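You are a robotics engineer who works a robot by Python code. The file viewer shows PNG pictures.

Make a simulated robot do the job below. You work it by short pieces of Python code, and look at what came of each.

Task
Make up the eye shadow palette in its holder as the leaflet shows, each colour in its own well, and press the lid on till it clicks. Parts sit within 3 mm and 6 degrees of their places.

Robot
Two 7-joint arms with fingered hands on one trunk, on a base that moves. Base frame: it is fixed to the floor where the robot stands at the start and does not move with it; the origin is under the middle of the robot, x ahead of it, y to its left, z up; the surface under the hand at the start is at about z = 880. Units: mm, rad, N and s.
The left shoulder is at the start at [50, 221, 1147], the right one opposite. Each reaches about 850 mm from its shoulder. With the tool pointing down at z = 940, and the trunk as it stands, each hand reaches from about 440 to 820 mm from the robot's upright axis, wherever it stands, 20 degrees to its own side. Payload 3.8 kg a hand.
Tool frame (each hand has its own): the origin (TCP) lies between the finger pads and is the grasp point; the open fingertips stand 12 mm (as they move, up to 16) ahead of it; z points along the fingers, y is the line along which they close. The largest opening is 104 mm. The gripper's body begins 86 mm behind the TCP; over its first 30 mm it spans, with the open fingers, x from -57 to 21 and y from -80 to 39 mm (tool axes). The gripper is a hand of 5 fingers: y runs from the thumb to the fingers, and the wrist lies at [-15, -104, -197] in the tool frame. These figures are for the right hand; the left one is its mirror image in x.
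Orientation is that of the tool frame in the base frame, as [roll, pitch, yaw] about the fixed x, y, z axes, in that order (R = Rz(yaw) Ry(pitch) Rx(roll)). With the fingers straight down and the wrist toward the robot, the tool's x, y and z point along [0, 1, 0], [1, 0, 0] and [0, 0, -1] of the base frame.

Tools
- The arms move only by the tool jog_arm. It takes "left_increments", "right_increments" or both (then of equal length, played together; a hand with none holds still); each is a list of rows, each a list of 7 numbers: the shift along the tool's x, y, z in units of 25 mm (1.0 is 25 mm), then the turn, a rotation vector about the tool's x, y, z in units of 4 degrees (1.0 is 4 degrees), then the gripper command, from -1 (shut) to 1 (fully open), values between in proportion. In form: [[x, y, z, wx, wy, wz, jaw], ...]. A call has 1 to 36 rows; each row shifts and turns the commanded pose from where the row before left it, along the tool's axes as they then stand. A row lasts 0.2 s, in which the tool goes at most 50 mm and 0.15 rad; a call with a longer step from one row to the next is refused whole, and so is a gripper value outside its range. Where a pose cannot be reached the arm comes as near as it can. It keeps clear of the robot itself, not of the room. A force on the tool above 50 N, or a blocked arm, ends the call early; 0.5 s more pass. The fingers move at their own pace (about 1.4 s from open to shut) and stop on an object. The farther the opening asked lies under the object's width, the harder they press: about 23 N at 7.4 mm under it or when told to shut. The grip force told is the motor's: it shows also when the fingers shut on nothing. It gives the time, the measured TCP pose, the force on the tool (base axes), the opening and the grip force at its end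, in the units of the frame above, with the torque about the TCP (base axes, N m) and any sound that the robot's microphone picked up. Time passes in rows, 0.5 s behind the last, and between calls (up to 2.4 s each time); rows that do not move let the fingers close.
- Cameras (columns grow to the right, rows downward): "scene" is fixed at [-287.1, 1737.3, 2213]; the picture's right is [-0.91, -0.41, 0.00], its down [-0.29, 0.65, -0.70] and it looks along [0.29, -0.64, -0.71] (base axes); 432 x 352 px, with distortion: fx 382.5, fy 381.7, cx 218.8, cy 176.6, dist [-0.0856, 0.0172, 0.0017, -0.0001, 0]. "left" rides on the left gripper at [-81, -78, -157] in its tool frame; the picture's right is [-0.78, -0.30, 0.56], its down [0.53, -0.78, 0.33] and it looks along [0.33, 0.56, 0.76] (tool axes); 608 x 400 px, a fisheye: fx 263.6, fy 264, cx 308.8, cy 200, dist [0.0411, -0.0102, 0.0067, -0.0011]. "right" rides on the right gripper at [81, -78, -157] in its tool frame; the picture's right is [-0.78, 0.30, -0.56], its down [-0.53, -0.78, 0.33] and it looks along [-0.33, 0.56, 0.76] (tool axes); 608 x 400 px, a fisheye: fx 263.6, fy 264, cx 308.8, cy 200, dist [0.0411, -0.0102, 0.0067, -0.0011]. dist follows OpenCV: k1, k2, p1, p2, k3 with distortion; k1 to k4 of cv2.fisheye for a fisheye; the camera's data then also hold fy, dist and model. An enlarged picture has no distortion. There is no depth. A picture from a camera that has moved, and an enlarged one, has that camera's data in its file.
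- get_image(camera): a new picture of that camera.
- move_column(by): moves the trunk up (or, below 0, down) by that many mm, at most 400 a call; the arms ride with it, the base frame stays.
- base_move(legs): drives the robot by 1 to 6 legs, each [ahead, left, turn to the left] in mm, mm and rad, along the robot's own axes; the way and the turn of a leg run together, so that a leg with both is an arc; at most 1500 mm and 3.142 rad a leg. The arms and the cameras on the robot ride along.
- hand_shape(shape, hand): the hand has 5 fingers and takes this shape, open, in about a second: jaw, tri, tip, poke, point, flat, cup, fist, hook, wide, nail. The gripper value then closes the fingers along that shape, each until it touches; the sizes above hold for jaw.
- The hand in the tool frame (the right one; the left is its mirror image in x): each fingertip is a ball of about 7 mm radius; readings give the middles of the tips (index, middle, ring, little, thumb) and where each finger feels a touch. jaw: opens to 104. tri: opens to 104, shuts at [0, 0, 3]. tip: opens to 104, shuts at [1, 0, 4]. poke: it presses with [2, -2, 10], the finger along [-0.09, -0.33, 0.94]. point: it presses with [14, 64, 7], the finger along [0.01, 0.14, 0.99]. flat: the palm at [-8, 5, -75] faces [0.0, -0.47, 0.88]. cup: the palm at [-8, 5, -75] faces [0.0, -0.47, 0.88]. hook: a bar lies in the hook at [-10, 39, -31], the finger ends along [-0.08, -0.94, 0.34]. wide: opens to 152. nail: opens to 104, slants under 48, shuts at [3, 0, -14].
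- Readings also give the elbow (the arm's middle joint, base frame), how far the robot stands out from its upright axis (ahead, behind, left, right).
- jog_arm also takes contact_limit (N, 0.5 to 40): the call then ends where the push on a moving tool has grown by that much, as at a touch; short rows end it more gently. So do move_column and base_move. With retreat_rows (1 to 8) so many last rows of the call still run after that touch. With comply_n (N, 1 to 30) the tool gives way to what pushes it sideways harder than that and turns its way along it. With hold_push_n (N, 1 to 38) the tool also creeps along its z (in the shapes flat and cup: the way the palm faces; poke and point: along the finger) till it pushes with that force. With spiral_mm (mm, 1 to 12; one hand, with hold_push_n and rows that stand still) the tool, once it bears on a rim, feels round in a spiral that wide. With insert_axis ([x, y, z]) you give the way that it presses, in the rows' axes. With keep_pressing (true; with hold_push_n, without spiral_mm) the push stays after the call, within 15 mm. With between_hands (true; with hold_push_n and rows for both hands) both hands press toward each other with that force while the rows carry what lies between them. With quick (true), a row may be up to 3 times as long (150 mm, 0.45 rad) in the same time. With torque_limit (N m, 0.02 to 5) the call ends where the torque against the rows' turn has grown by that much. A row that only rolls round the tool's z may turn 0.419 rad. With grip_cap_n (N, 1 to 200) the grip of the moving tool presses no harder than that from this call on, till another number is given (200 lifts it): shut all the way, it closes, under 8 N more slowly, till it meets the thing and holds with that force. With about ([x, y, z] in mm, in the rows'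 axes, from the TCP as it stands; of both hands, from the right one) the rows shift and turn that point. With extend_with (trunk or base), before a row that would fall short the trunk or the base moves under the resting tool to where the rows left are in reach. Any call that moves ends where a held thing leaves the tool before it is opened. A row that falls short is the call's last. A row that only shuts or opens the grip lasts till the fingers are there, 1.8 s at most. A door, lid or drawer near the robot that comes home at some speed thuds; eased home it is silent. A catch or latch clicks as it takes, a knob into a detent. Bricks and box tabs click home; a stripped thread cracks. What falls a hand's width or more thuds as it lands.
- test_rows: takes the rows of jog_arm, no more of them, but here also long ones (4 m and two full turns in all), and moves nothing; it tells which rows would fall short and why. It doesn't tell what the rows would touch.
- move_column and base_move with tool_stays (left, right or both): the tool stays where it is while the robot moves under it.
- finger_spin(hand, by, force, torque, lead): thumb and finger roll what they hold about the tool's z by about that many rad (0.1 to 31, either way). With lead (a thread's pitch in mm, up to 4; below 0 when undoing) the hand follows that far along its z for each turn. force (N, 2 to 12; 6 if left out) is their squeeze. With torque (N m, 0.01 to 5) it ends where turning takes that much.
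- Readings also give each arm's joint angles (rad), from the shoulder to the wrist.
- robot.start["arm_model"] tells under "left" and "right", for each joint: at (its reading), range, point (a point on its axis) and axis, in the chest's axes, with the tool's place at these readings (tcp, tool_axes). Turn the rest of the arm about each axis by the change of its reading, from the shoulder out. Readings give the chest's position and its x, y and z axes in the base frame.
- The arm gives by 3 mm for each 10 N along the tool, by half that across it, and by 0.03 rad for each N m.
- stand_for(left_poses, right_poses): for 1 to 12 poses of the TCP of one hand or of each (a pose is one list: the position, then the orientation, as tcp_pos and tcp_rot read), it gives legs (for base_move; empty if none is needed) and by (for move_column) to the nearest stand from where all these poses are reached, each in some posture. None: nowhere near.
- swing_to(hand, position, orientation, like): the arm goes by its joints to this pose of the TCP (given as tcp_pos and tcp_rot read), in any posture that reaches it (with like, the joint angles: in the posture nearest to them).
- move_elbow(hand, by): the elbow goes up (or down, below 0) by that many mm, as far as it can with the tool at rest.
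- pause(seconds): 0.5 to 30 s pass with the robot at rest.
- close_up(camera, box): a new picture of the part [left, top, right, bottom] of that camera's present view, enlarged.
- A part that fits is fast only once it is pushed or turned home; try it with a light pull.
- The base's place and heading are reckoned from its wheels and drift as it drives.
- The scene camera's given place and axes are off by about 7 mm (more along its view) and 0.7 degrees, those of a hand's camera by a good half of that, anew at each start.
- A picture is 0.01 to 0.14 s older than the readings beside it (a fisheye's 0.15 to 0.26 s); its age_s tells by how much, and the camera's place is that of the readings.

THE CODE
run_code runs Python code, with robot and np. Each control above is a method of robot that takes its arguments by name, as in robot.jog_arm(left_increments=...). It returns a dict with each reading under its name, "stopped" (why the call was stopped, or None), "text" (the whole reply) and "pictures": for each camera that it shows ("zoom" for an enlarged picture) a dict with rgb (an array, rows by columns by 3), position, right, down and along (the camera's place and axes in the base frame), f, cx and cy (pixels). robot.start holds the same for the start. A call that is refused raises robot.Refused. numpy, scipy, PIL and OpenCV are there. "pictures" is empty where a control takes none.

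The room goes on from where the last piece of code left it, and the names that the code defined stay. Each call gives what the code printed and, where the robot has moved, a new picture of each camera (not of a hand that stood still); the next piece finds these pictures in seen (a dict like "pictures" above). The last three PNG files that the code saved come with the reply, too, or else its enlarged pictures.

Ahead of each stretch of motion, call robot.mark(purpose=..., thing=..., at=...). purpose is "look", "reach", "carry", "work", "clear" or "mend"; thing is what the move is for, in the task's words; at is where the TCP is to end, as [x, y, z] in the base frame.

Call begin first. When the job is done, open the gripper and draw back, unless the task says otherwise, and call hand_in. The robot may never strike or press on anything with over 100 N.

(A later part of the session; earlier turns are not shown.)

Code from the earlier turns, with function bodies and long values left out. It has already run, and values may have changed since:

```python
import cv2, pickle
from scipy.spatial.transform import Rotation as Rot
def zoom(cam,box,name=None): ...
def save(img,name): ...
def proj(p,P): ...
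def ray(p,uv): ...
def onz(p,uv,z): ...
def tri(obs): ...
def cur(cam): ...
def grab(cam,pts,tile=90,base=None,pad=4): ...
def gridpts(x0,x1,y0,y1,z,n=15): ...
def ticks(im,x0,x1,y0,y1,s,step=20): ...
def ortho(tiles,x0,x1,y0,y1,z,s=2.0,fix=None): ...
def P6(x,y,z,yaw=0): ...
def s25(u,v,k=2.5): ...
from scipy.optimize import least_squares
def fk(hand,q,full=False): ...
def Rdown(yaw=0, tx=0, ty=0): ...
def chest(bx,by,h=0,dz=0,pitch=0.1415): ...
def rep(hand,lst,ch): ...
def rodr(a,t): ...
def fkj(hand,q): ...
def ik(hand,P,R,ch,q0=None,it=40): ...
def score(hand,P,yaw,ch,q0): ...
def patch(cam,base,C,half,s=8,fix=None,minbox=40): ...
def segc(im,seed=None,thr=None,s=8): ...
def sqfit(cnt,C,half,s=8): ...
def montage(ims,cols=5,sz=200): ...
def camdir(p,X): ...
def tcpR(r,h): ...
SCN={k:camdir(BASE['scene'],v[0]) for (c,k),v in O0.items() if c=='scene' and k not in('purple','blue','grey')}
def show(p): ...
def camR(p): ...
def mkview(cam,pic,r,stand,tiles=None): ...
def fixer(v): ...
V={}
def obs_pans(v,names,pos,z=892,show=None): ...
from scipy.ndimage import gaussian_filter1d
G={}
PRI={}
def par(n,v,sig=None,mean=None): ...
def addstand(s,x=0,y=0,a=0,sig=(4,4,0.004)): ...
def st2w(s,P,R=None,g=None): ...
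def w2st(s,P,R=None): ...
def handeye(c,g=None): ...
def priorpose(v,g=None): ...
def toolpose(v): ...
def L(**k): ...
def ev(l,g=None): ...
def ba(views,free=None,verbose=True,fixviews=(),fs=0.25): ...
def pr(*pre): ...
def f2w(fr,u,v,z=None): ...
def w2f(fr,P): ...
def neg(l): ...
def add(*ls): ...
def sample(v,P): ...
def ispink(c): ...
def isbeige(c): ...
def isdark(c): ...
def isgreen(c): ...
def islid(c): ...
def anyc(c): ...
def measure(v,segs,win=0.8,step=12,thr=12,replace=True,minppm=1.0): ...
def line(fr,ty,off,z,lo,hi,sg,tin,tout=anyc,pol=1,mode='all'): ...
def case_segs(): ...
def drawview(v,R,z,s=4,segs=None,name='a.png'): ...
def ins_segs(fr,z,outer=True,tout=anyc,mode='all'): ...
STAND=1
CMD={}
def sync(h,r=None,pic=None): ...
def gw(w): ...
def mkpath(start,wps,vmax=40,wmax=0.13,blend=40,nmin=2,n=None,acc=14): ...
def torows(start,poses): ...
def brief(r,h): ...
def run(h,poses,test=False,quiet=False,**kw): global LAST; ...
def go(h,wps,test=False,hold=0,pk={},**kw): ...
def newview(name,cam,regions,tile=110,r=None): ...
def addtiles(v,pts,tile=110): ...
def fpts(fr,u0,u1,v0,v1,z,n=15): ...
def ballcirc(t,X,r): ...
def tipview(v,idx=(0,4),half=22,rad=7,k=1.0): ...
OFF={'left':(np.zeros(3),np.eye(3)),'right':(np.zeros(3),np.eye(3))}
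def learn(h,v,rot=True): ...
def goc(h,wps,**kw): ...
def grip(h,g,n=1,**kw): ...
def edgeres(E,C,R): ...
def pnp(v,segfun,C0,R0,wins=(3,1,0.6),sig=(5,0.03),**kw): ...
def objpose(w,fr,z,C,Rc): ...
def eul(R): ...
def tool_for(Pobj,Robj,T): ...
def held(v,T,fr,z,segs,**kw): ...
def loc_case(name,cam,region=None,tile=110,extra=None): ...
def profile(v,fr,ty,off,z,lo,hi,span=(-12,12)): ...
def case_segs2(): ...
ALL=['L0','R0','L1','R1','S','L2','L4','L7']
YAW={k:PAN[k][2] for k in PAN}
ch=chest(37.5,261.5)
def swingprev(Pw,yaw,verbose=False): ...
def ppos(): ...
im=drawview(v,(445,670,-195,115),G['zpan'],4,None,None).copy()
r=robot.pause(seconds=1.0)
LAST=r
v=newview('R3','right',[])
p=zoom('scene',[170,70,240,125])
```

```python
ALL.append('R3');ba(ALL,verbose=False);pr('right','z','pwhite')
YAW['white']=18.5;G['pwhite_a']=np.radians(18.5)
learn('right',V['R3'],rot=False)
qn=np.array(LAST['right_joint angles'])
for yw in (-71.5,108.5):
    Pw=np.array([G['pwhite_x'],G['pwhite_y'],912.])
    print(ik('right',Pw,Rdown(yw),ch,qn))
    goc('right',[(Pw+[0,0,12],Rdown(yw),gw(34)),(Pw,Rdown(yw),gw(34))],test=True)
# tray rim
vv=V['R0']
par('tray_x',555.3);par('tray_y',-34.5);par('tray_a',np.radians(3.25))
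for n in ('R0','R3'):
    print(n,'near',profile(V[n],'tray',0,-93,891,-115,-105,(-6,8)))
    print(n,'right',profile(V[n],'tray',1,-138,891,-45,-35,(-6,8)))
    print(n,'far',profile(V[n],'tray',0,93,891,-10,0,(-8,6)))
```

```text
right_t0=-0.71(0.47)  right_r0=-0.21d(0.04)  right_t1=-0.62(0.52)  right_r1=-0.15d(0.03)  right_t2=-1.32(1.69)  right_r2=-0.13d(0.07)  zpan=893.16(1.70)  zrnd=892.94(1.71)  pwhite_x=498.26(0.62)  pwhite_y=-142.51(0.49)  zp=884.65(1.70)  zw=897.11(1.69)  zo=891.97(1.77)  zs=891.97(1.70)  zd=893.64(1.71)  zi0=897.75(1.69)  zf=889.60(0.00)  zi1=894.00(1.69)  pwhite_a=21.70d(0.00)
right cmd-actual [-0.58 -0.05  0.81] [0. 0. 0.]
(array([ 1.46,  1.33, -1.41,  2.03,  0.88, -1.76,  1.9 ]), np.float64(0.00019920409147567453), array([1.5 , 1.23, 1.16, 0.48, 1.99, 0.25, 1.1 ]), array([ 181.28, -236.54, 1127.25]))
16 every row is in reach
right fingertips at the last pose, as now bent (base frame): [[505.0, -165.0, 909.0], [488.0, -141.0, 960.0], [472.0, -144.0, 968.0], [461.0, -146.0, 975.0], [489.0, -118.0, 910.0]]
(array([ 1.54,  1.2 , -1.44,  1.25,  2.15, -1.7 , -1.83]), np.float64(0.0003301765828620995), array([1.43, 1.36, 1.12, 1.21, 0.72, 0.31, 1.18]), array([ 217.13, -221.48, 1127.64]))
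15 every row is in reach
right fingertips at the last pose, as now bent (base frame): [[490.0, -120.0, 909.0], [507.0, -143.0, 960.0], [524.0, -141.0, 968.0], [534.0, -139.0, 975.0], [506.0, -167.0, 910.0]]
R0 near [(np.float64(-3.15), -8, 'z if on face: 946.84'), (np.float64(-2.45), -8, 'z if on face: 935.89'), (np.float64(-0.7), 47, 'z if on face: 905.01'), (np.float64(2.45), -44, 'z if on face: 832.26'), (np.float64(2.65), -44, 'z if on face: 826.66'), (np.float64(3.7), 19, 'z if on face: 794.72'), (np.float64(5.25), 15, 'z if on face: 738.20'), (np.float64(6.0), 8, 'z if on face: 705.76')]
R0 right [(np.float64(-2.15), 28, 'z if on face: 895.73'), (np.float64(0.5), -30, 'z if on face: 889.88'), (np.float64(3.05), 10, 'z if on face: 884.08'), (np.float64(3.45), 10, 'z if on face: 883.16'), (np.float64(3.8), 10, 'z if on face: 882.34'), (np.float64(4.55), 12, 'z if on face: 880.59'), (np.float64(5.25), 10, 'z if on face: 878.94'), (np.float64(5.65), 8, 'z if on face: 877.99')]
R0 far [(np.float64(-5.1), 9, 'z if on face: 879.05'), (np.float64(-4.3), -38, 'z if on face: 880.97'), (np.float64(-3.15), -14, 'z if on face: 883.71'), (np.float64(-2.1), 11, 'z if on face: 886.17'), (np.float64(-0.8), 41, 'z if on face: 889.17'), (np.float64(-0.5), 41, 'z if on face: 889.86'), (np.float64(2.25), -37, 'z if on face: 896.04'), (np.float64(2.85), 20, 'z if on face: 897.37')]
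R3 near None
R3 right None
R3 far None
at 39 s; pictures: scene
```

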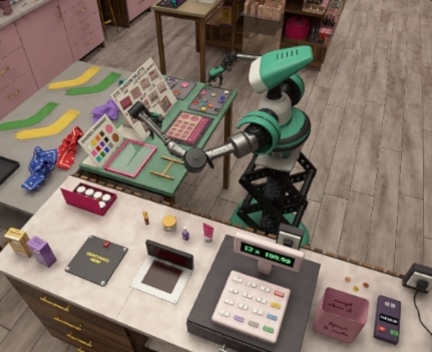

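```python
PIN=np.array([0.3,-0.7,0.])   # pinch middle in the tool frame
def pickpose(k,yw,z):
    R=Rdown(yw);return np.array([G[f'p{k}_x'],G[f'p{k}_y'],z])-R@PIN,R
robot.mark(purpose='reach',thing='white pan',at=[498,-143,896])
OFF['right']=(np.zeros(3),np.eye(3))
Pw,Rw=pickpose('white',-71.5,911)
r=goc('right',[(Pw+[0,0,12],Rw,gw(35)),(Pw,Rw,gw(35))],pk=dict(blend=20))
def findpan(v,k,C,yaw0=None,half=25,size=None,seed=None,out=None):
    fx=fixer(v);im,t=patch(v['cam'],v['pic'],C,half,fix=fx,minbox=30)
    if im is None: return None
    v['tiles'].append(t)
    cnt=segc(im,seed=seed)
    if cnt is None: return None
    f=sqfit(cnt,C,half);p=cnt[:,0,:].astype(float);XY=np.c_[C[0]+half-p[:,1]/8,C[1]+half-p[:,0]/8]
    rnd=k in('rbrown','rpink');s0=21.65 if rnd else 11.72
    def res(x):
        a=np.radians(x[2]);d=XY-x[:2]
        if rnd: return np.r_[np.hypot(*d.T)-x[3],(x[3]-s0)*1.0,x[2]]
        u=d[:,0]*np.cos(a)+d[:,1]*np.sin(a);w=-d[:,0]*np.sin(a)+d[:,1]*np.cos(a)
        return np.r_[np.maximum(np.abs(u),np.abs(w))-x[3],(x[3]-s0)*1.0]
    rc=cv2.minAreaRect(cnt);x=np.array([C[0]+half-rc[0][1]/8,C[1]+half-rc[0][0]/8,0 if rnd else (f[2] if yaw0 is None else yaw0),s0])
    for fs in (1.0,0.3,0.1): x=least_squares(res,x,loss='cauchy',f_scale=fs).x
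    inl=np.mean(np.abs(res(x))<0.25)
    if out is not None:
        im=im.copy();a=np.radians(x[2])
        th=np.linspace(0,2*np.pi,60) if rnd else a+np.pi/4+np.arange(4)*np.pi/2
        Q=x[:2]+x[3]*(1 if rnd else 2**.5)*np.c_[np.cos(th),np.sin(th)]
        cv2.polylines(im,[np.round(np.c_[C[1]+half-Q[:,1],C[0]+half-Q[:,0]]*8*16).astype(np.int32)],True,(0,255,0),1,cv2.LINE_AA,4);out.append(im)
    return np.r_[x,inl]
v=newview('R4','right',[]);ims=[]
for k in ['white','blue','purple','beige','pink','grey','orange','black','green']:
    f=findpan(v,k,(G[f'p{k}_x'],G[f'p{k}_y'],G['zpan']),out=ims)
    if f is None: continue
    print(k,f,f[:2]-ppos()[k])
    if f[4]>0.75 and abs(f[3]-11.72)<0.3: v['pts'][k]=camdir(fixer(v)(v['pic']),[f[0],f[1],G['zpan']])
save(montage(ims),'a.png');save(tipview(v,half=30),'b.png')
```

```text
right t 42.2 stopped: None | tcp [498.2, -142.6, 911.5] [-3.138, 0.003, 0.325] cmd [ 498.2  -143.27  911.  ] F [-0.1, -0.4, 0.4] w 34.2 grip 0.1
   tips [0.6, 24.0, 4.5] [0.6, -25.8, 2.6] q [1.141, 1.304, -1.065, 2.03, 0.81, -1.806, 1.852] elbow [177.0, -234.5, 1104.9] chest [45.8, 260.9, 1153.1]
    {"right joints allow a turn about the tool's z of": [1.222, -4.538]}
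white [ 495.99 -143.25   28.91   10.38    0.16] [-2.27 -0.73]
blue [498.19 -78.31  -7.57  11.64   1.  ] [ 0.41 -0.39]
purple [487.56 -36.09 -23.79  11.66   1.  ] [ 0.38 -0.76]
beige [558.96 -83.29   3.57  11.58   1.  ] [-0.08 -0.27]
pink [620.53 -76.36  -1.03  11.68   1.  ] [-0.55 -0.2 ]
grey [579.53  -9.75  -7.48  11.71   0.86] [-0.52 -0.87]
green [ 626.93 -136.38  -25.53   11.61    1.  ] [-0.58  0.35]
at 42 s; pictures: scene, right, a.png, b.png
```

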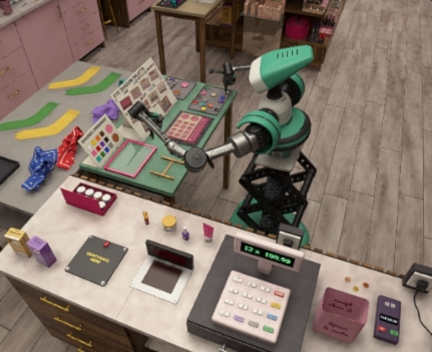

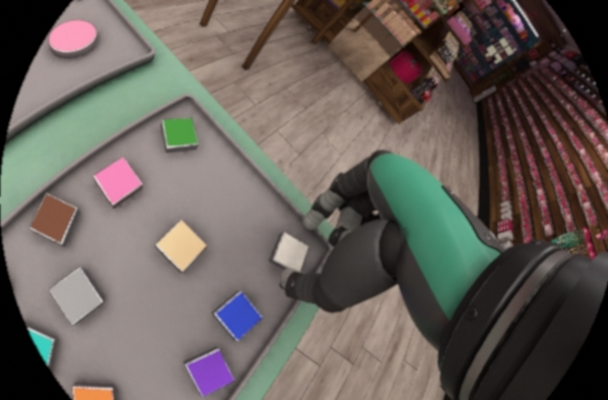

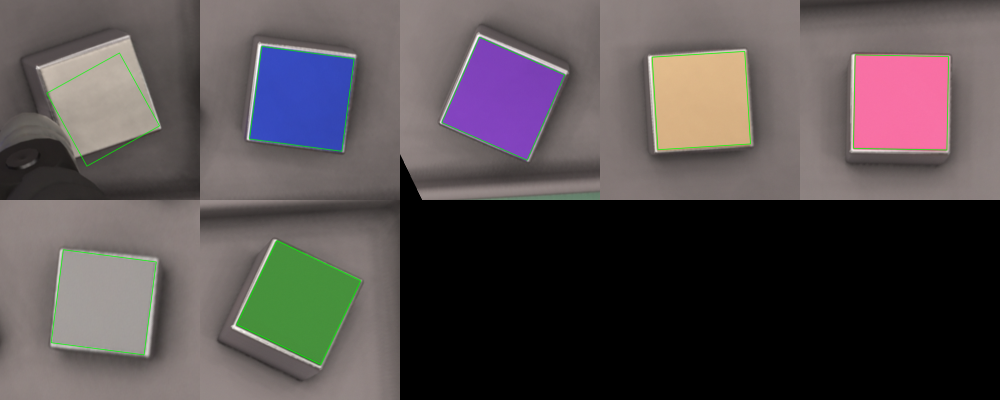

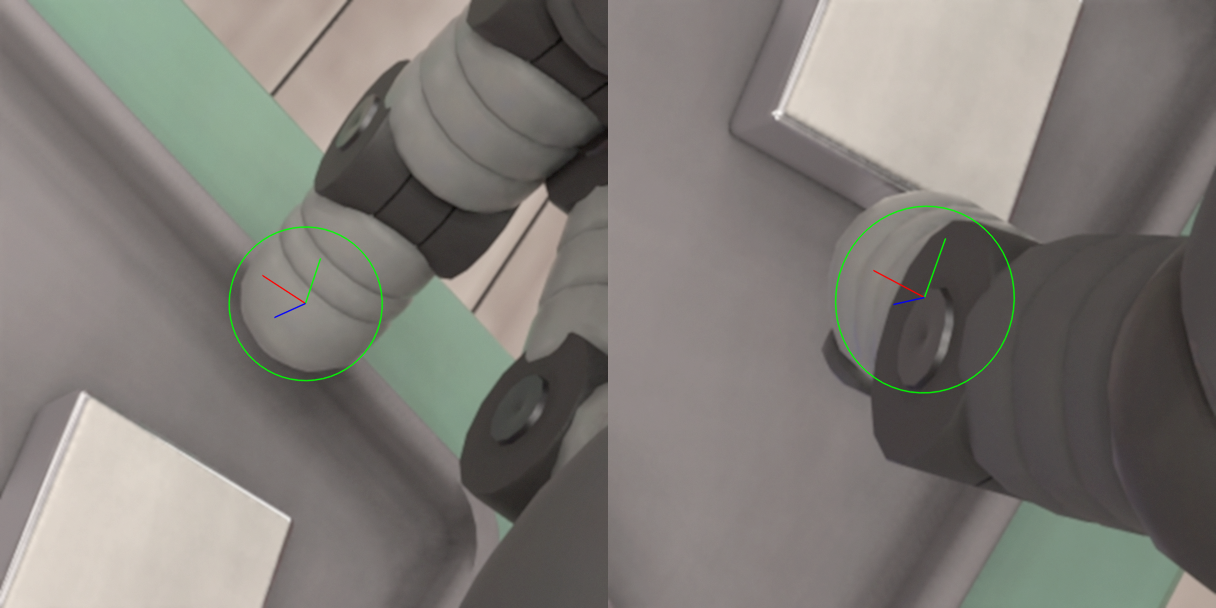

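```python
ALL.append('R4');ba(ALL,verbose=False);pr('right','z')
v=V['R4']
def sideprof(v,fr,z,h=12):
    for ty in (0,1):
        for s in (1,-1):
            c=w2f(fr,v['C'])[ty];slope=s*(c-s*h)/(v['C'][2]-z)
            ts=np.linspace(-8,8,15)[:,None];ss=np.arange(-2.5,9,0.05)[None,:]
            P=f2w(fr,s*(h+ss)+0*ts,ts+0*ss,z) if ty==0 else f2w(fr,ts+0*ss,s*(h+ss)+0*ts,z)
            im,ppm=sample(v,P)
            if im is None: continue
            pf=gaussian_filter1d(im.mean(0),2,axis=0);gv=np.gradient(pf,0.05,axis=0);g=np.linalg.norm(gv,axis=1)/1.73*np.sign(gv.mean(1))
            print('  ',fr,ty,s,'slope %.2f'%slope,[(float(round(h+ss[0,i],2)),int(g[i])) for i in range(2,len(g)-2) if abs(g[i])>18 and abs(g[i])>=abs(g[i-1]) and abs(g[i])>abs(g[i+1])])
for k in ('blue','beige','green','white'): sideprof(v,'p'+k,G['zpan'])
print(toolpose(v)[0],pickpose('white',-71.5,911)[0])
save(tipview(v,half=30),'b.png')
```

```text
right_t0=-0.78(0.35)  right_r0=-0.21d(0.04)  right_t1=-0.84(0.36)  right_r1=-0.15d(0.03)  right_t2=-1.46(1.69)  right_r2=-0.10d(0.05)  zpan=892.93(1.69)  zrnd=892.69(1.70)  zp=884.43(1.69)  zw=896.90(1.69)  zo=891.74(1.76)  zs=891.76(1.69)  zd=893.42(1.71)  zi0=897.56(1.69)  zf=889.60(0.00)  zi1=893.82(1.69)
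   pblue 0 1 slope 0.20 [(12.0, 280), (12.45, -61), (12.9, -209), (14.2, -28), (14.7, 21)]
   pblue 0 -1 slope -0.34 [(11.8, 102), (12.15, -137), (12.6, 45)]
   pblue 1 1 slope 0.17 [(11.9, 402), (12.3, -179), (12.75, -255), (13.95, -27)]
   pblue 1 -1 slope -0.30 [(11.95, 103), (12.3, -82)]
   pbeige 0 1 slope -0.10 [(11.8, 69), (12.2, -214)]
   pbeige 0 -1 slope -0.04 [(11.8, -82), (12.4, -177)]
   pbeige 1 1 slope 0.16 [(11.65, -50), (12.0, 213), (12.35, -165), (12.75, -248), (13.9, -28), (14.3, 23)]
   pbeige 1 -1 slope -0.30 [(12.25, -137)]
   pgreen 0 1 slope -0.69 [(11.65, 63), (11.95, -58), (12.35, 49)]
   pgreen 0 -1 slope 0.55 [(11.7, -50), (12.2, 306), (13.1, -225), (17.3, -41), (17.9, 54), (18.75, 18)]
   pgreen 1 1 slope 0.22 [(12.1, 361), (12.5, -157), (12.9, -187), (13.3, 19), (14.5, -27), (15.1, 18)]
   pgreen 1 -1 slope -0.36 [(11.75, 127), (12.2, -98)]
   pwhite 0 1 slope 0.39 [(11.3, 22), (11.8, -78), (12.2, 26), (12.45, 20), (12.9, -237), (15.8, -26), (16.3, 27)]
   pwhite 0 -1 slope -0.53 [(12.1, -212), (12.6, 30)]
   pwhite 1 1 slope 0.37 [(11.7, -91), (12.8, -43)]
   pwhite 1 -1 slope -0.51 [(12.3, -214)]
[ 499.24 -142.68  912.34] [ 497.96 -143.48  911.  ]
at 42 s; pictures: b.png
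```

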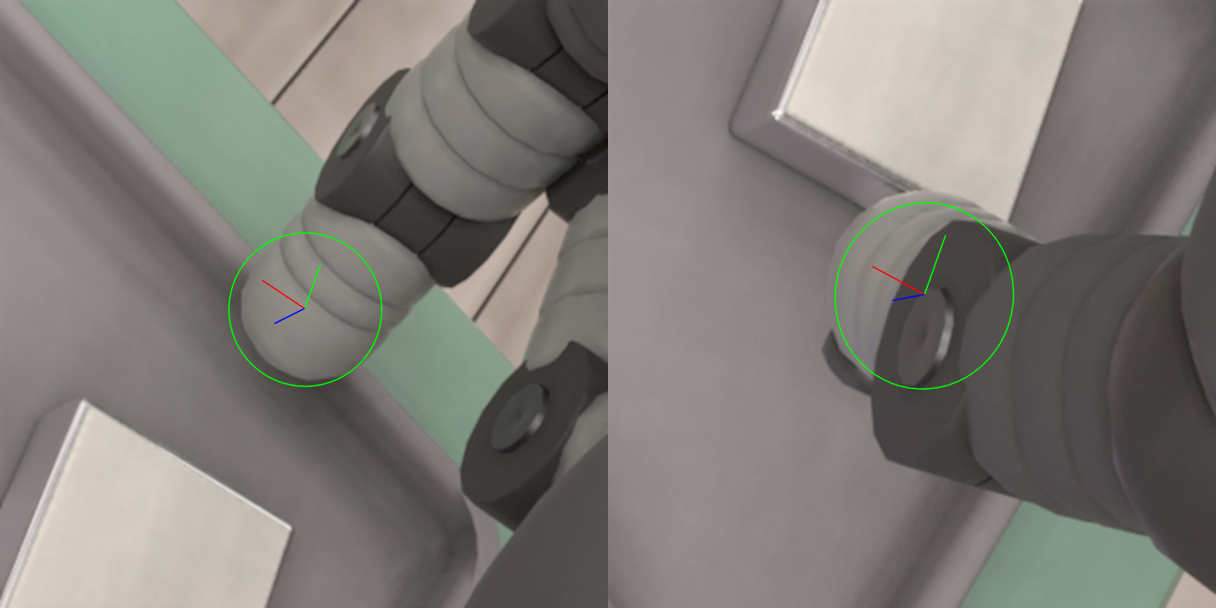

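```python
PRI['zp']=(884.45,0.05)
def fitpan(v,k,X,yaw,win=2.0,out=None,rnd=False,fitsize=False):
    """edge fit of a pan's powder face on the level plane z=X[2]; returns x,y,yaw,size,n,rms"""
    s0=21.8 if rnd else 11.85;x=np.array([X[0],X[1],yaw,s0],float);z=X[2]
    for wn in (win,0.9,0.6):
        pts=[]
        a=np.radians(x[2]);cands=[]
        if rnd: cands=[(th,0.) for th in np.arange(0,2*np.pi,np.pi/16)]
        else: cands=[(a+i*np.pi/2,t) for i in range(4) for t in np.arange(-9,9.1,2.25)]
        cc,_=sample(v,np.stack(np.broadcast_arrays(x[0]+np.linspace(-4,4,9)[:,None],x[1]+np.linspace(-4,4,9)[None,:],z),-1))
        if cc is None: return None
        c0=np.median(cc.reshape(-1,3),0)
        for th,t in cands:
            n=np.array([np.cos(th),np.sin(th),0]);tv=np.array([-n[1],n[0],0])
            ss=np.arange(-wn-0.8,wn+0.8,0.05);P=np.array([x[0],x[1],z])+(x[3]+ss)[None,:,None]*n+(t+np.linspace(-.9,.9,7))[:,None,None]*tv
            im,ppm=sample(v,P)
            if im is None: continue
            pf=gaussian_filter1d(im.mean(0),2,axis=0);g=np.linalg.norm(np.gradient(pf,0.05,axis=0),axis=1)/1.73
            ci=pf[4]
            if np.linalg.norm(ci/np.linalg.norm(ci)-c0/np.linalg.norm(c0))>0.07 or not 0.72<ci.sum()/c0.sum()<1.35: continue
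            thr=max(22,min(45,0.3*g.max()))
            js=[j for j in range(14,len(g)-14) if g[j]>thr and g[j]>=g[j-1] and g[j]>g[j+1]]
            if js: pts.append(P[3,js[0],:2])
        if len(pts)<8: return None
        XY=np.array(pts)
        def res(x):
            a=np.radians(x[2]);d=XY-x[:2]
            if rnd: return np.r_[np.hypot(*d.T)-x[3],(x[3]-s0)*2,x[2]]
            u=d[:,0]*np.cos(a)+d[:,1]*np.sin(a);w=-d[:,0]*np.sin(a)+d[:,1]*np.cos(a)
            return np.r_[np.maximum(np.abs(u),np.abs(w))-x[3],(x[3]-s0)*2]
        for fs in (wn/2,0.15): x=least_squares(res,x,loss='cauchy',f_scale=fs).x
    rr=res(x)[:len(XY)]
    if out is not None:
        half=34 if rnd else 24
        im=ortho(v['tiles'],x[0]-half,x[0]+half,x[1]-half,x[1]+half,z,10,fixer(v));im=np.clip((im/255.)**0.8*255,0,255).astype(np.uint8)
        for q in XY: cv2.circle(im,(int((x[1]+half-q[1])*160),int((x[0]+half-q[0])*160)),30,(0,255,0),-1,cv2.LINE_AA,4)
        out.append(im)
    return np.r_[x,np.sum(np.abs(rr)<0.3),np.median(np.abs(rr))]
def ztile(v,X,half=22,minbox=30):
    fx=fixer(v);uv=proj(fx(v['pic']),gridpts(X[0]-half,X[0]+half,X[1]-half,X[1]+half,X[2],5));H,W=v['pic']['rgb'].shape[:2]
    lo=uv.min(0)-1;hi=uv.max(0)+1;m=(lo+hi)/2;rr=np.maximum((hi-lo)/2,minbox/2)
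    if not(5<m[0]<W-5 and 5<m[1]<H-5): return None
    lo=np.maximum(m-rr,0);hi=np.minimum(m+rr,[W,H]);t=zoom(v['cam'],[lo[0],lo[1],np.ceil(hi[0]),np.ceil(hi[1])]);v['tiles'].append(t);return t
ims=[]
for k in ('white','blue','beige','green','grey'):
    f=fitpan(v,k,(*ppos()[k],G['zpan']),YAW[k],out=ims);print(k,f,f[:2]-ppos()[k])
save(montage(ims,5,240),'a.png')
learn('right',v,rot=False)
ZG=G['zpan']+3.2
Pw,Rw=pickpose('white',-71.5,ZG)
r=goc('right',[(Pw,Rw,gw(35))],pk=dict(vmax=6,acc=4))
print(r.get('right_touch'))
```

```text
white [ 497.97 -142.97   18.63   11.94   34.      0.04] [-0.06 -0.24]
blue [497.68 -78.12  -7.68  11.92  36.     0.  ] [ 0.1  -0.02]
beige [558.87 -83.51   3.48  11.88  34.     0.06] [ 0.01 -0.29]
green [ 627.44 -136.8   -25.5    11.85   34.      0.08] [0.12 0.13]
grey [579.64  -9.05  -7.74  11.93  28.     0.15] [-0.21  0.03]
right cmd-actual [-1.04 -0.59 -1.34] [0. 0. 0.]
right t 43.2 stopped: None | tcp [496.6, -144.6, 896.1] [-3.14, 0.003, 0.325] cmd [ 496.92 -144.08  894.79] F [-0.8, 0.4, 2.0] w 34.2 grip 0.0
   tips [0.6, 24.0, 4.5] [0.6, -25.8, 2.6] q [1.112, 1.307, -1.079, 2.028, 0.791, -1.775, 1.869] elbow [179.3, -236.7, 1103.9] chest [45.6, 261.0, 1153.2]
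    {'right_touch': [[-0.2, 27.4, 8.5], None, None, None, [3.9, -29.6, 12.1]], "right joints allow a turn about the tool's z of": [1.222, -4.538]}
[[-0.2, 27.4, 8.5], None, None, None, [3.9, -29.6, 12.1]]
at 43 s; pictures: scene, right, a.png
```

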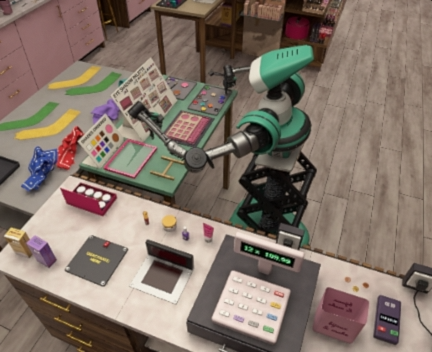

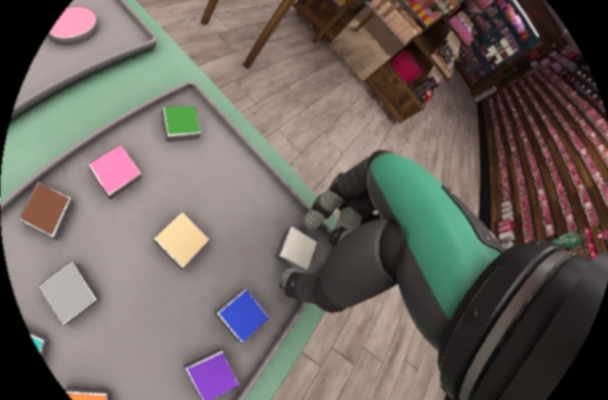

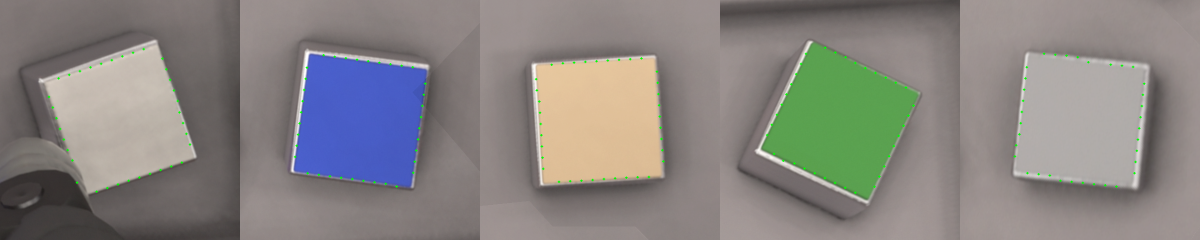

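```python
TRAY=['beige','blue','purple','pink','green','grey','brown','orange','teal','red','yellow','black']  # pans still lying in the tray
def loc_tray(name,nmax=5,skip=(),extra=(),out=None):
    v=newview(name,'right',[]);fx=fixer(v);pp=ppos();c=[]
    for k in list(TRAY)+list(extra):
        if k in skip: continue
        uv=proj(fx(v['pic']),np.r_[pp[k],G['zpan']])
        if 35<uv[0]<285 and 25<uv[1]<375 and np.hypot(uv[0]-308,uv[1]-200)<255 or (285<=uv[0]<420 and 25<uv[1]<135): c.append((k,uv))
    ch_=[]
    c.sort(key=lambda a:np.hypot(*(a[1]-[300,250])))
    while c and len(ch_)<nmax:
        j=0 if not ch_ else int(np.argmax([min(np.linalg.norm(a[1]-b[1]) for b in ch_) for a in c]))
        ch_.append(c.pop(j))
    for k,uv in ch_:
        rnd=k in('rbrown','rpink');X=(*pp[k],G['zpan'])
        if ztile(v,X,32 if rnd else 22) is None: continue
        f=fitpan(v,k,X,YAW[k],win=2.5,rnd=rnd,out=out)
        if f is not None and f[4]>=22: v['pts'][k]=camdir(fx(v['pic']),[f[0],f[1],G['zpan']])
    if len(v['pts'])>=1:
        C0=v['C'].copy();ba([name],free=[],verbose=False,fs=0.5)
        e=[onz(fixer(v)(v['pic']),proj(fixer(v)(v['pic']),v['C']+v['Rc']@d*100),G['zpan'])[:2]-pp[k] for k,d in v['pts'].items()]
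        print('loc',list(v['pts']),'shift',v['C']-C0,'res',np.abs(e).max().round(2),'tool',toolpose(v)[0])
    else: print('loc: no pans')
    return v
v=loc_tray('R5')
ALL.append('R5')
P0,R0_=CMD['right'][:2]
run('right',[[P0+[0,0,0.7],R0_,gw(33)],[P0+[0,0,0.7],R0_,-1]],grip_cap_n=5)
v=loc_tray('R6',3)
def inhand(v,k,X,yaw,out=None,rnd=False,win=2.5):
    ztile(v,X,34 if rnd else 24);f=fitpan(v,k,X,yaw,win=win,out=out,rnd=rnd)
    if f is None: print('no fit');return None
    Pt,Rt=toolpose(v);P=np.r_[f[:2],X[2]];R=rodr([0,0,1],np.radians(f[2]))
    T=(Rt.T@(P-Pt),Rt.T@R);print(k,'fit',f,'in tool',T[0],'yaw in tool',(eul(T[1])[2]+45)%90-45)
    return T
ims=[];Th=inhand(v,'white',(*ppos()['white'],G['zpan']),YAW['white'],ims);save(ims[0],'a.png')
```

```text
loc ['blue', 'green', 'beige', 'pink'] shift [0.12 0.86 1.7 ] res 0.25 tool [ 497.37 -143.16  897.81]
right t 44.9 stopped: None | tcp [496.8, -144.4, 896.0] [-3.14, 0.004, 0.325] cmd [ 496.92 -144.08  895.49] F [-0.9, 0.0, 1.3] w 24.5 grip 4.9
   tips [0.9, 17.8, 3.4] [0.8, -17.9, 2.7] q [1.112, 1.306, -1.079, 2.028, 0.789, -1.775, 1.869] elbow [179.3, -236.7, 1103.9] chest [45.7, 260.9, 1153.1]
    {'right_touch': [[0.7, 14.0, 5.0], None, None, None, [-0.5, -13.3, 3.0]], "right joints allow a turn about the tool's z of": [1.222, -4.538]}
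loc ['blue', 'green', 'beige'] shift [0.32 0.66 0.18] res 0.23 tool [ 497.67 -143.14  896.16]
white fit [ 498.34 -143.9    19.41   11.93   29.      0.06] in tool [0.4  0.93 3.23] yaw in tool -0.7880498023379658
at 45 s; pictures: scene, right, a.png
```

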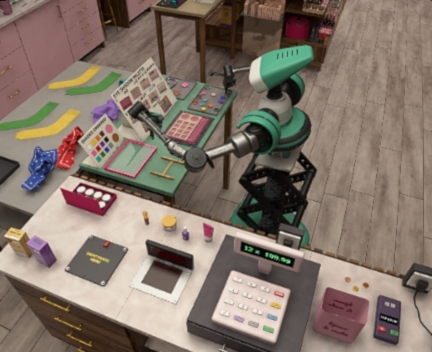

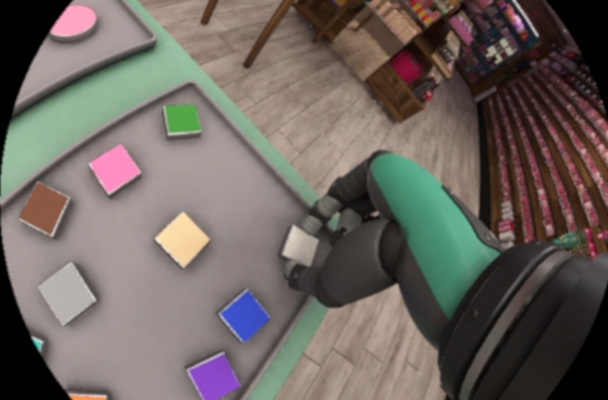

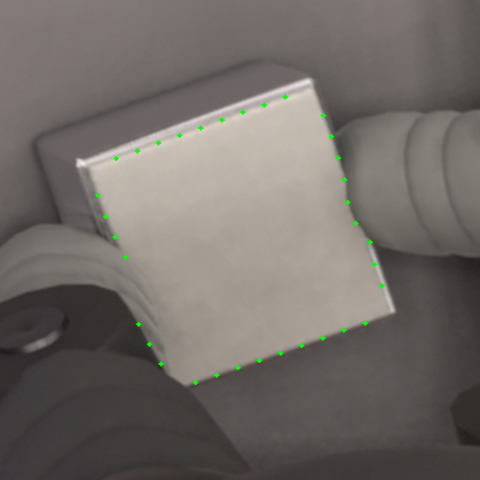

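```python
for n in ('R4','R5','R6'):
    vv=V[n];C,Rc=priorpose(vv);print(n,vv['tcp'],C,vv['C'],np.degrees(Rot.from_matrix(vv['Rc']@Rc.T).as_rotvec()))
    for k,d in vv['pts'].items():
        dd=Rc@d;X=C+dd*(G['zpan']-C[2])/dd[2];d2=vv['Rc']@d;X2=vv['C']+d2*(G['zpan']-vv['C'][2])/d2[2]
        print('   ',k,d.round(5).tolist(),X[:2]-ppos()[k],X2[:2]-ppos()[k])
```

```text
R4 [ 499.26 -142.9   911.28] [ 550.74  -42.96 1069.78] [ 550.77  -42.77 1070.84] [-0.   -0.01 -0.03]
    blue [-0.2489, 0.41672, 0.8743] [ 0.35 -0.05] [ 0.05 -0.04]
    purple [-0.33165, 0.58627, 0.73912] [ 0.32 -0.34] [-0.02 -0.07]
    beige [-0.45684, 0.16174, 0.87472] [-0.03  0.05] [ 0.03 -0.01]
    pink [-0.65249, -0.06961, 0.75459] [-0.4   0.11] [0.04 0.05]
    grey [-0.74105, 0.30353, 0.59893] [-0.39 -0.41] [-0.16 -0.04]
    green [-0.45884, -0.24398, 0.85437] [-0.43  0.53] [0.01 0.11]
R5 [ 497.21 -144.    896.11] [ 548.59  -43.76 1054.45] [ 548.71  -42.9  1056.16] [-0.   -0.01  0.02]
    blue [-0.23174, 0.41684, 0.87894] [ 0.54 -0.38] [0.15 0.09]
    green [-0.45071, -0.28616, 0.84556] [-1.14  0.18] [-0.16  0.07]
    beige [-0.45416, 0.13927, 0.87996] [-0.31 -0.68] [-0.06 -0.25]
    pink [-0.66036, -0.10791, 0.74316] [-0.85 -0.54] [ 0.06 -0.01]
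R6 [ 497.34 -143.82  896.  ] [ 548.87  -43.53 1054.26] [ 549.19  -42.87 1054.44] [ 0.01 -0.01 -0.  ]
    blue [-0.22642, 0.419, 0.8793] [-0.29 -0.57] [-0.    0.07]
    green [-0.4488, -0.29054, 0.84508] [-0.41 -0.49] [0.01 0.08]
    beige [-0.45197, 0.13861, 0.8812] [-0.38 -0.87] [-0.03 -0.23]
at 45 s; pictures: none, as the robot has not moved
```

```python
import inspect
WELL={}
for i,row in enumerate([['white','yellow','orange','brown'],['pink','red','purple','black'],['teal','green','blue','grey']]):
    for j,k in enumerate(row): WELL[k]=(38-38*i,89-37*j)
WELL['rpink']=(29,-78);WELL['rbrown']=(-29,-78)
def placeR(Th,yaw_t):
    """object rotation (multiple of 90 deg from the insert) that gives a tool yaw nearest yaw_t"""
    best=None
    for m in range(4):
        Ro=rodr([0,0,1],G['ins1_a']+m*np.pi/2);Rt=Ro@Th[1].T
        d=Rot.from_matrix(Rt@Rdown(yaw_t).T).magnitude()
        if best is None or d<best[0]: best=(d,Ro)
    return best[1]
def tyaw(R): return np.degrees(np.arctan2(R[1,1],R[0,1]))
def carry(k,Th,ztop=909.7,yaw_t=3.3,zup=938,test=False,vmax=42):
    Ro=placeR(Th,yaw_t);Rt=Ro@Th[1].T;Rt=Rdown(tyaw(Rt))
    Ph=f2w('ins1',*WELL[k],ztop)-Rt@Th[0]
    P0,R0_=st2w(STAND,*CMD['right'][:2])
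    OFF['right']=(np.zeros(3),np.eye(3))
    if not test: robot.mark(purpose='carry',thing=k+' pan',at=[round(Ph[0]),round(Ph[1]),904])
    return go('right',[(np.r_[P0[:2],zup],R0_,-1),(np.r_[Ph[:2],zup+4],Rt,-1),(Ph,Rt,-1)],pk=dict(vmax=vmax,acc=8,blend=22,wmax=0.135),hold=2,test=test)
carry('white',Th,test=True)
r=carry('white',Th)
```

```text
22 every row is in reach
right fingertips at the last pose, as now bent (base frame): [[623.0, 364.0, 909.0], [603.0, 353.0, 965.0], [599.0, 337.0, 973.0], [600.0, 326.0, 979.0], [587.0, 361.0, 910.0]]
right t 49.8 stopped: None | tcp [606.0, 362.3, 912.6] [-3.14, -0.002, 1.616] cmd [605.54 362.12 912.93] F [-1.1, -0.4, 0.1] w 23.7 grip 4.9
   tips [0.4, 19.2, 4.2] [0.6, -17.9, 1.7] q [1.447, 0.094, -1.351, 1.393, 0.674, -1.464, 1.194] elbow [371.9, 41.9, 1072.4] chest [47.5, 261.4, 1151.2]
    {'left_mean force': [-0.28, 0.14, 0.4], 'right_mean force': [-0.07, 0.08, 0.09], 'right_touch': [[-0.1, 13.8, 4.6], None, None, None, [-0.3, -12.3, 3.0]], "right joints allow a turn about the tool's z of": [1.047, -1.92]}
at 50 s; pictures: scene, right
```

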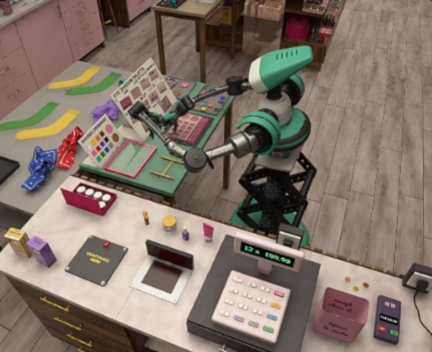

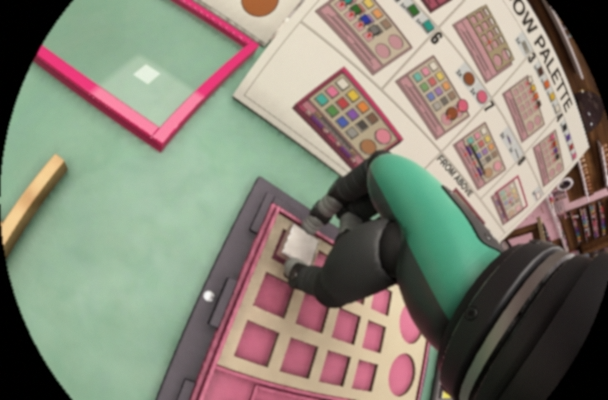

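```python
FILLED=[]
def ins_segs_free(hide=()):
    S=[]
    for s in ins_segs('ins1','zi1',outer=False):
        fr,ty,ou,ov,rr,z,lo,hi=s[:8]
        if ty==2: c=np.array([ev(ou),ev(ov)])
        elif ty==0: c=np.array([ev(ou)+s[8]*13.5,(lo+hi)/2])
        else: c=np.array([(lo+hi)/2,ev(ov)+s[8]*13.5])
        if any(np.linalg.norm(c-WELL[k])<5 for k in list(FILLED)+list(hide)): continue
        S.append(s)
    return S
def loc_ins(name,cam='right',hide=(),tile=120,usecase=False):
    v=newview(name,cam,[fpts('ins1',-62,62,-112,112,894,25)] if not usecase else [fpts('case',-110,110,-140,140,892,25)],tile=tile)
    S=ins_segs_free(hide)+([s for s in case_segs2()] if usecase else [])
    w=pnp(v,ins_segs_free(hide) if not usecase else [s for s in S if s[0]=='ins1' or 'zp' in s[5]],v['C'],v['Rc'],wins=(2.5,),sig=(1,0.001))
    w=pnp(v,S,w['C'],w['Rc'],wins=(1,0.6),sig=(1.5,0.0012))
    print('loc',w.get('n'),np.round(w.get('med',9),3),w['C']-v['C'],np.degrees(Rot.from_matrix(w['Rc']@v['Rc'].T).as_rotvec()))
    v['C'],v['Rc'],v['edges']=w['C'],w['Rc'],w['edges']
    return v
def heldpan(v,k,Th,out=None):
    rnd=k in('rbrown','rpink')
    Pt,Rt=toolpose(v);P=Pt+Rt@Th[0];R=Rt@Th[1];yw=tyaw(R)-90
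    T=inhand(v,k,P,yw,out,rnd)
    if T is None: return Th
    P=Pt+Rt@T[0];d=w2f('ins1',P)-WELL[k];a=(tyaw(Rt@T[1])-np.degrees(G['ins1_a'])+45)%90-45
    print(f'  -> {k}: offset from well {d}, turn {a:.2f}, top z {P[2]:.2f}; moved in hand {T[0]-Th[0]}')
    return T
v=loc_ins('R7',hide=['white']);ims=[]
Th2=heldpan(v,'white',Th,ims)
vl=loc_ins('L8','left',hide=['white'],tile=60,usecase=True)
Pt,Rt=toolpose(v);P=Pt+Rt@Th2[0]
ztile(vl,P,24);f=fitpan(vl,'white',P,3.3,out=ims);print('left',f,P)
t=ztile(vl,P,30,minbox=20);ims.append(t['rgb'][:,:])
save(montage(ims,3,400),'a.png')
save(drawview(v,(500,660,150,410),G['zi1'],4,None,None),'b.png')
```

```text
loc 66 0.032 [-1.67  0.31  0.67] [-0.01 -0.03  0.03]
white fit [ 607.21  363.13 -268.8    11.83   31.      0.07] in tool [0.61 1.72 3.23] yaw in tool 1.420850131264494
  -> white: offset from well [0.79 0.53], turn -2.13, top z 910.06; moved in hand [ 0.21  0.79 -0.  ]
loc 152 0.058 [-1.21 -0.63  0.11] [-0.07 -0.03 -0.06]
left [607.34 363.08   1.91  11.79  27.     0.06] [607.21 363.13 910.06]
at 50 s; pictures: a.png, b.png
```

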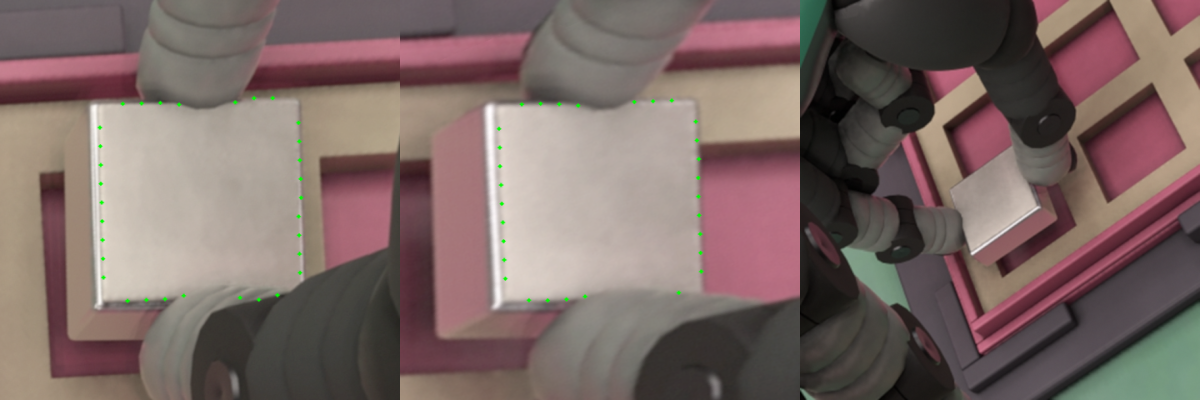

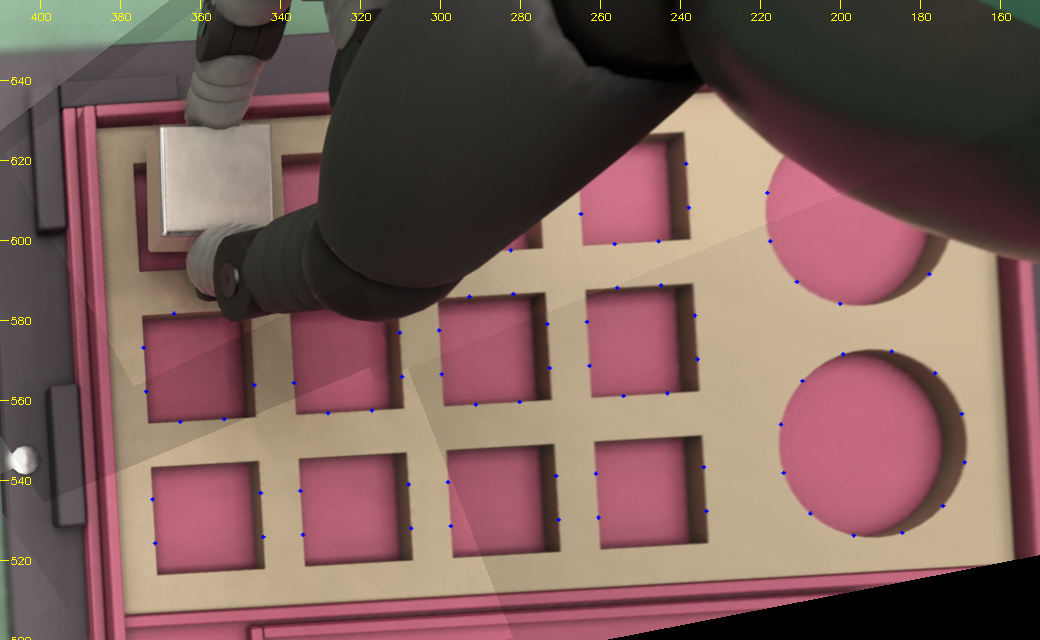

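```python
def lower(k,v,Th,ztop,n=3,hold=2,bias=(0,0),**kw):
    learn('right',v,rot=True)
    Pt,Rt=toolpose(v);P=Pt+Rt@Th[0]
    a=0 if k in('rbrown','rpink') else (tyaw(Rt@Th[1])-np.degrees(G['ins1_a'])+45)%90-45
    Rn=rodr([0,0,1],-np.radians(a))@Rt
    Pn=f2w('ins1',WELL[k][0]+bias[0],WELL[k][1]+bias[1],ztop)-Rn@Th[0]
    ps=[]
    for fxy,fz in ([(0.7,0.3),(1,0.72),(1,1)] if n==3 else [(1,1)]):
        p=np.r_[Pt[:2]+(Pn[:2]-Pt[:2])*fxy,Pt[2]+(Pn[2]-Pt[2])*fz];R=rodr([0,0,1],-np.radians(a)*fxy)@Rt
        ps.append([*w2st(STAND,p+OFF['right'][0],OFF['right'][1]@R),-1])
    return run('right',ps+[ps[-1]]*hold,**kw)
r=lower('white',v,Th2,903.6)
v=loc_ins('R8',hide=['white']);ims=[]
Th3=heldpan(v,'white',Th2,ims)
Pt,Rt=toolpose(v);P=Pt+Rt@Th3[0]
t=ztile(vl,P,30,minbox=20);ims.append(t['rgb'])
save(montage(ims,2,500),'a.png')
```

```text
right cmd-actual [ 0.02 -0.32 -0.36] [-0.1  -0.06 -0.08]
right t 50.9 stopped: None | tcp [604.7, 362.8, 907.0] [-3.141, -0.001, 1.654] cmd [604.81 361.48 906.46] F [-0.2, 0.0, 1.1] w 23.7 grip 5.4
   tips [0.4, 19.2, 4.2] [0.6, -17.9, 1.7] q [1.435, 0.108, -1.354, 1.403, 0.674, -1.436, 1.166] elbow [369.6, 42.2, 1072.0] chest [47.2, 261.4, 1151.3]
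    {'left_mean force': [0.01, 0.17, 0.42], 'right_mean force': [-0.35, 0.17, 0.43], 'right_touch': [[0.5, 16.4, 5.1], None, None, None, [-0.1, -12.3, 2.6]], "right joints allow a turn about the tool's z of": [1.047, -1.92]}
loc 69 0.035 [-0.2 -0.4 -0.1] [-0.    0.   -0.02]
white fit [ 606.64  362.84 -266.68   11.83   28.      0.05] in tool [0.59 1.66 3.23] yaw in tool 1.4213750948682033
  -> white: offset from well [0.21 0.27], turn -0.01, top z 903.30; moved in hand [-0.02 -0.06  0.  ]
at 51 s; pictures: scene, right, a.png
```

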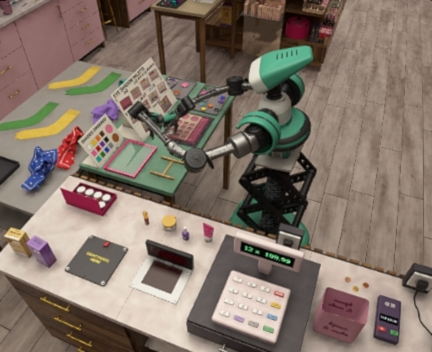

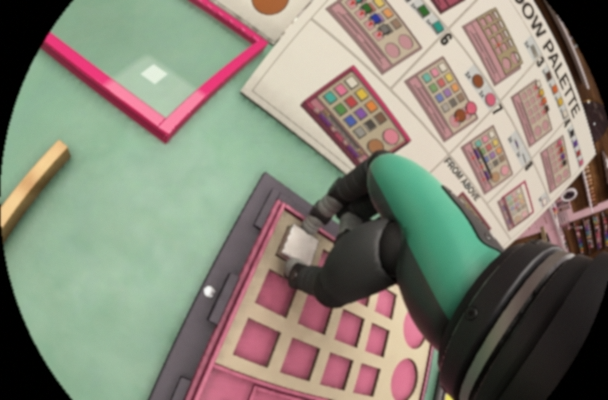

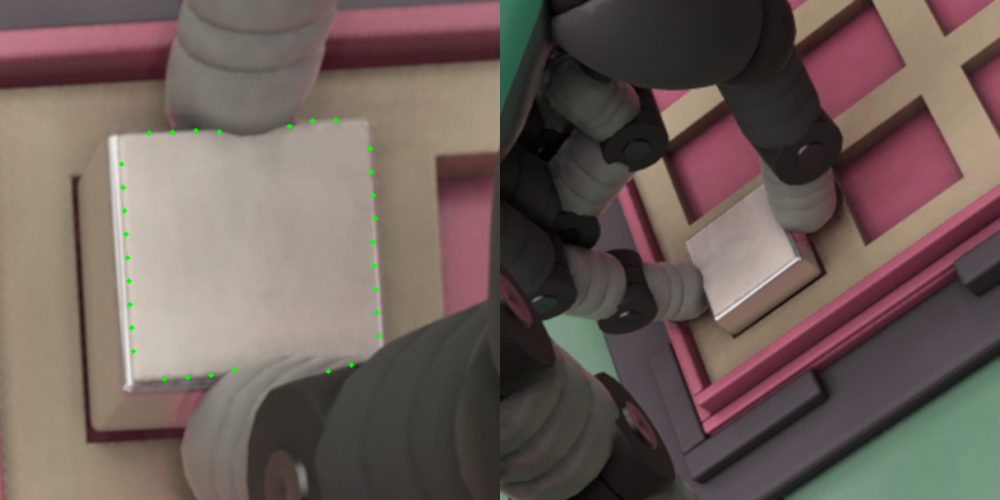

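```python
robot.mark(purpose='clear',thing='white pan',at=[605,362,935])
P0,R0_=CMD['right'][:2]
r=run('right',[[P0,R0_,gw(31)],[P0+[0,0,1.5],R0_,gw(31)],[P0+[0,0,3.5],R0_,gw(32)]])
def seat(k,ims,views):
    X=f2w('ins1',*WELL[k],899.4);rnd=k in('rbrown','rpink');F=[]
    for vv in views:
        t=ztile(vv,X,34 if rnd else 26,minbox=24)
        if t is None: continue
        vv2=dict(vv);vv2['tiles']=[t]
        f=fitpan(vv2,k,X,np.degrees(G['ins1_a']),win=2.5,out=ims,rnd=rnd)
        if f is None: print('no fit');ims.append(t['rgb']);continue
        print(' seat',k,vv['cam'],w2f('ins1',f[:2])-WELL[k],'turn %.1f size %.2f n %d'%(f[2]-np.degrees(G['ins1_a']),f[3],f[4]))
ims=[];seat('white',ims,[vl]);ims.append(vl['tiles'][-1]['rgb'])
save(montage(ims,2,500),'a.png')
```

```text
right t 52.6 stopped: None | tcp [604.6, 360.7, 908.9] [-3.14, 0.001, 1.651] cmd [604.81 361.48 909.96] F [-0.7, -0.3, -0.4] w 32.1 grip 0.1
   tips [-0.2, 24.0, 4.1] [0.1, -20.4, 2.9] q [1.438, 0.108, -1.351, 1.407, 0.677, -1.445, 1.164] elbow [370.9, 39.5, 1075.0] chest [47.2, 261.3, 1151.2]
    {'right_touch': [[2.0, 26.4, 12.6], None, None, None, None], "right joints allow a turn about the tool's z of": [1.047, -1.92]}
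 seat white left [1.34 0.53] turn 0.3 size 11.81 n 34
at 53 s; pictures: scene, right, a.png
```

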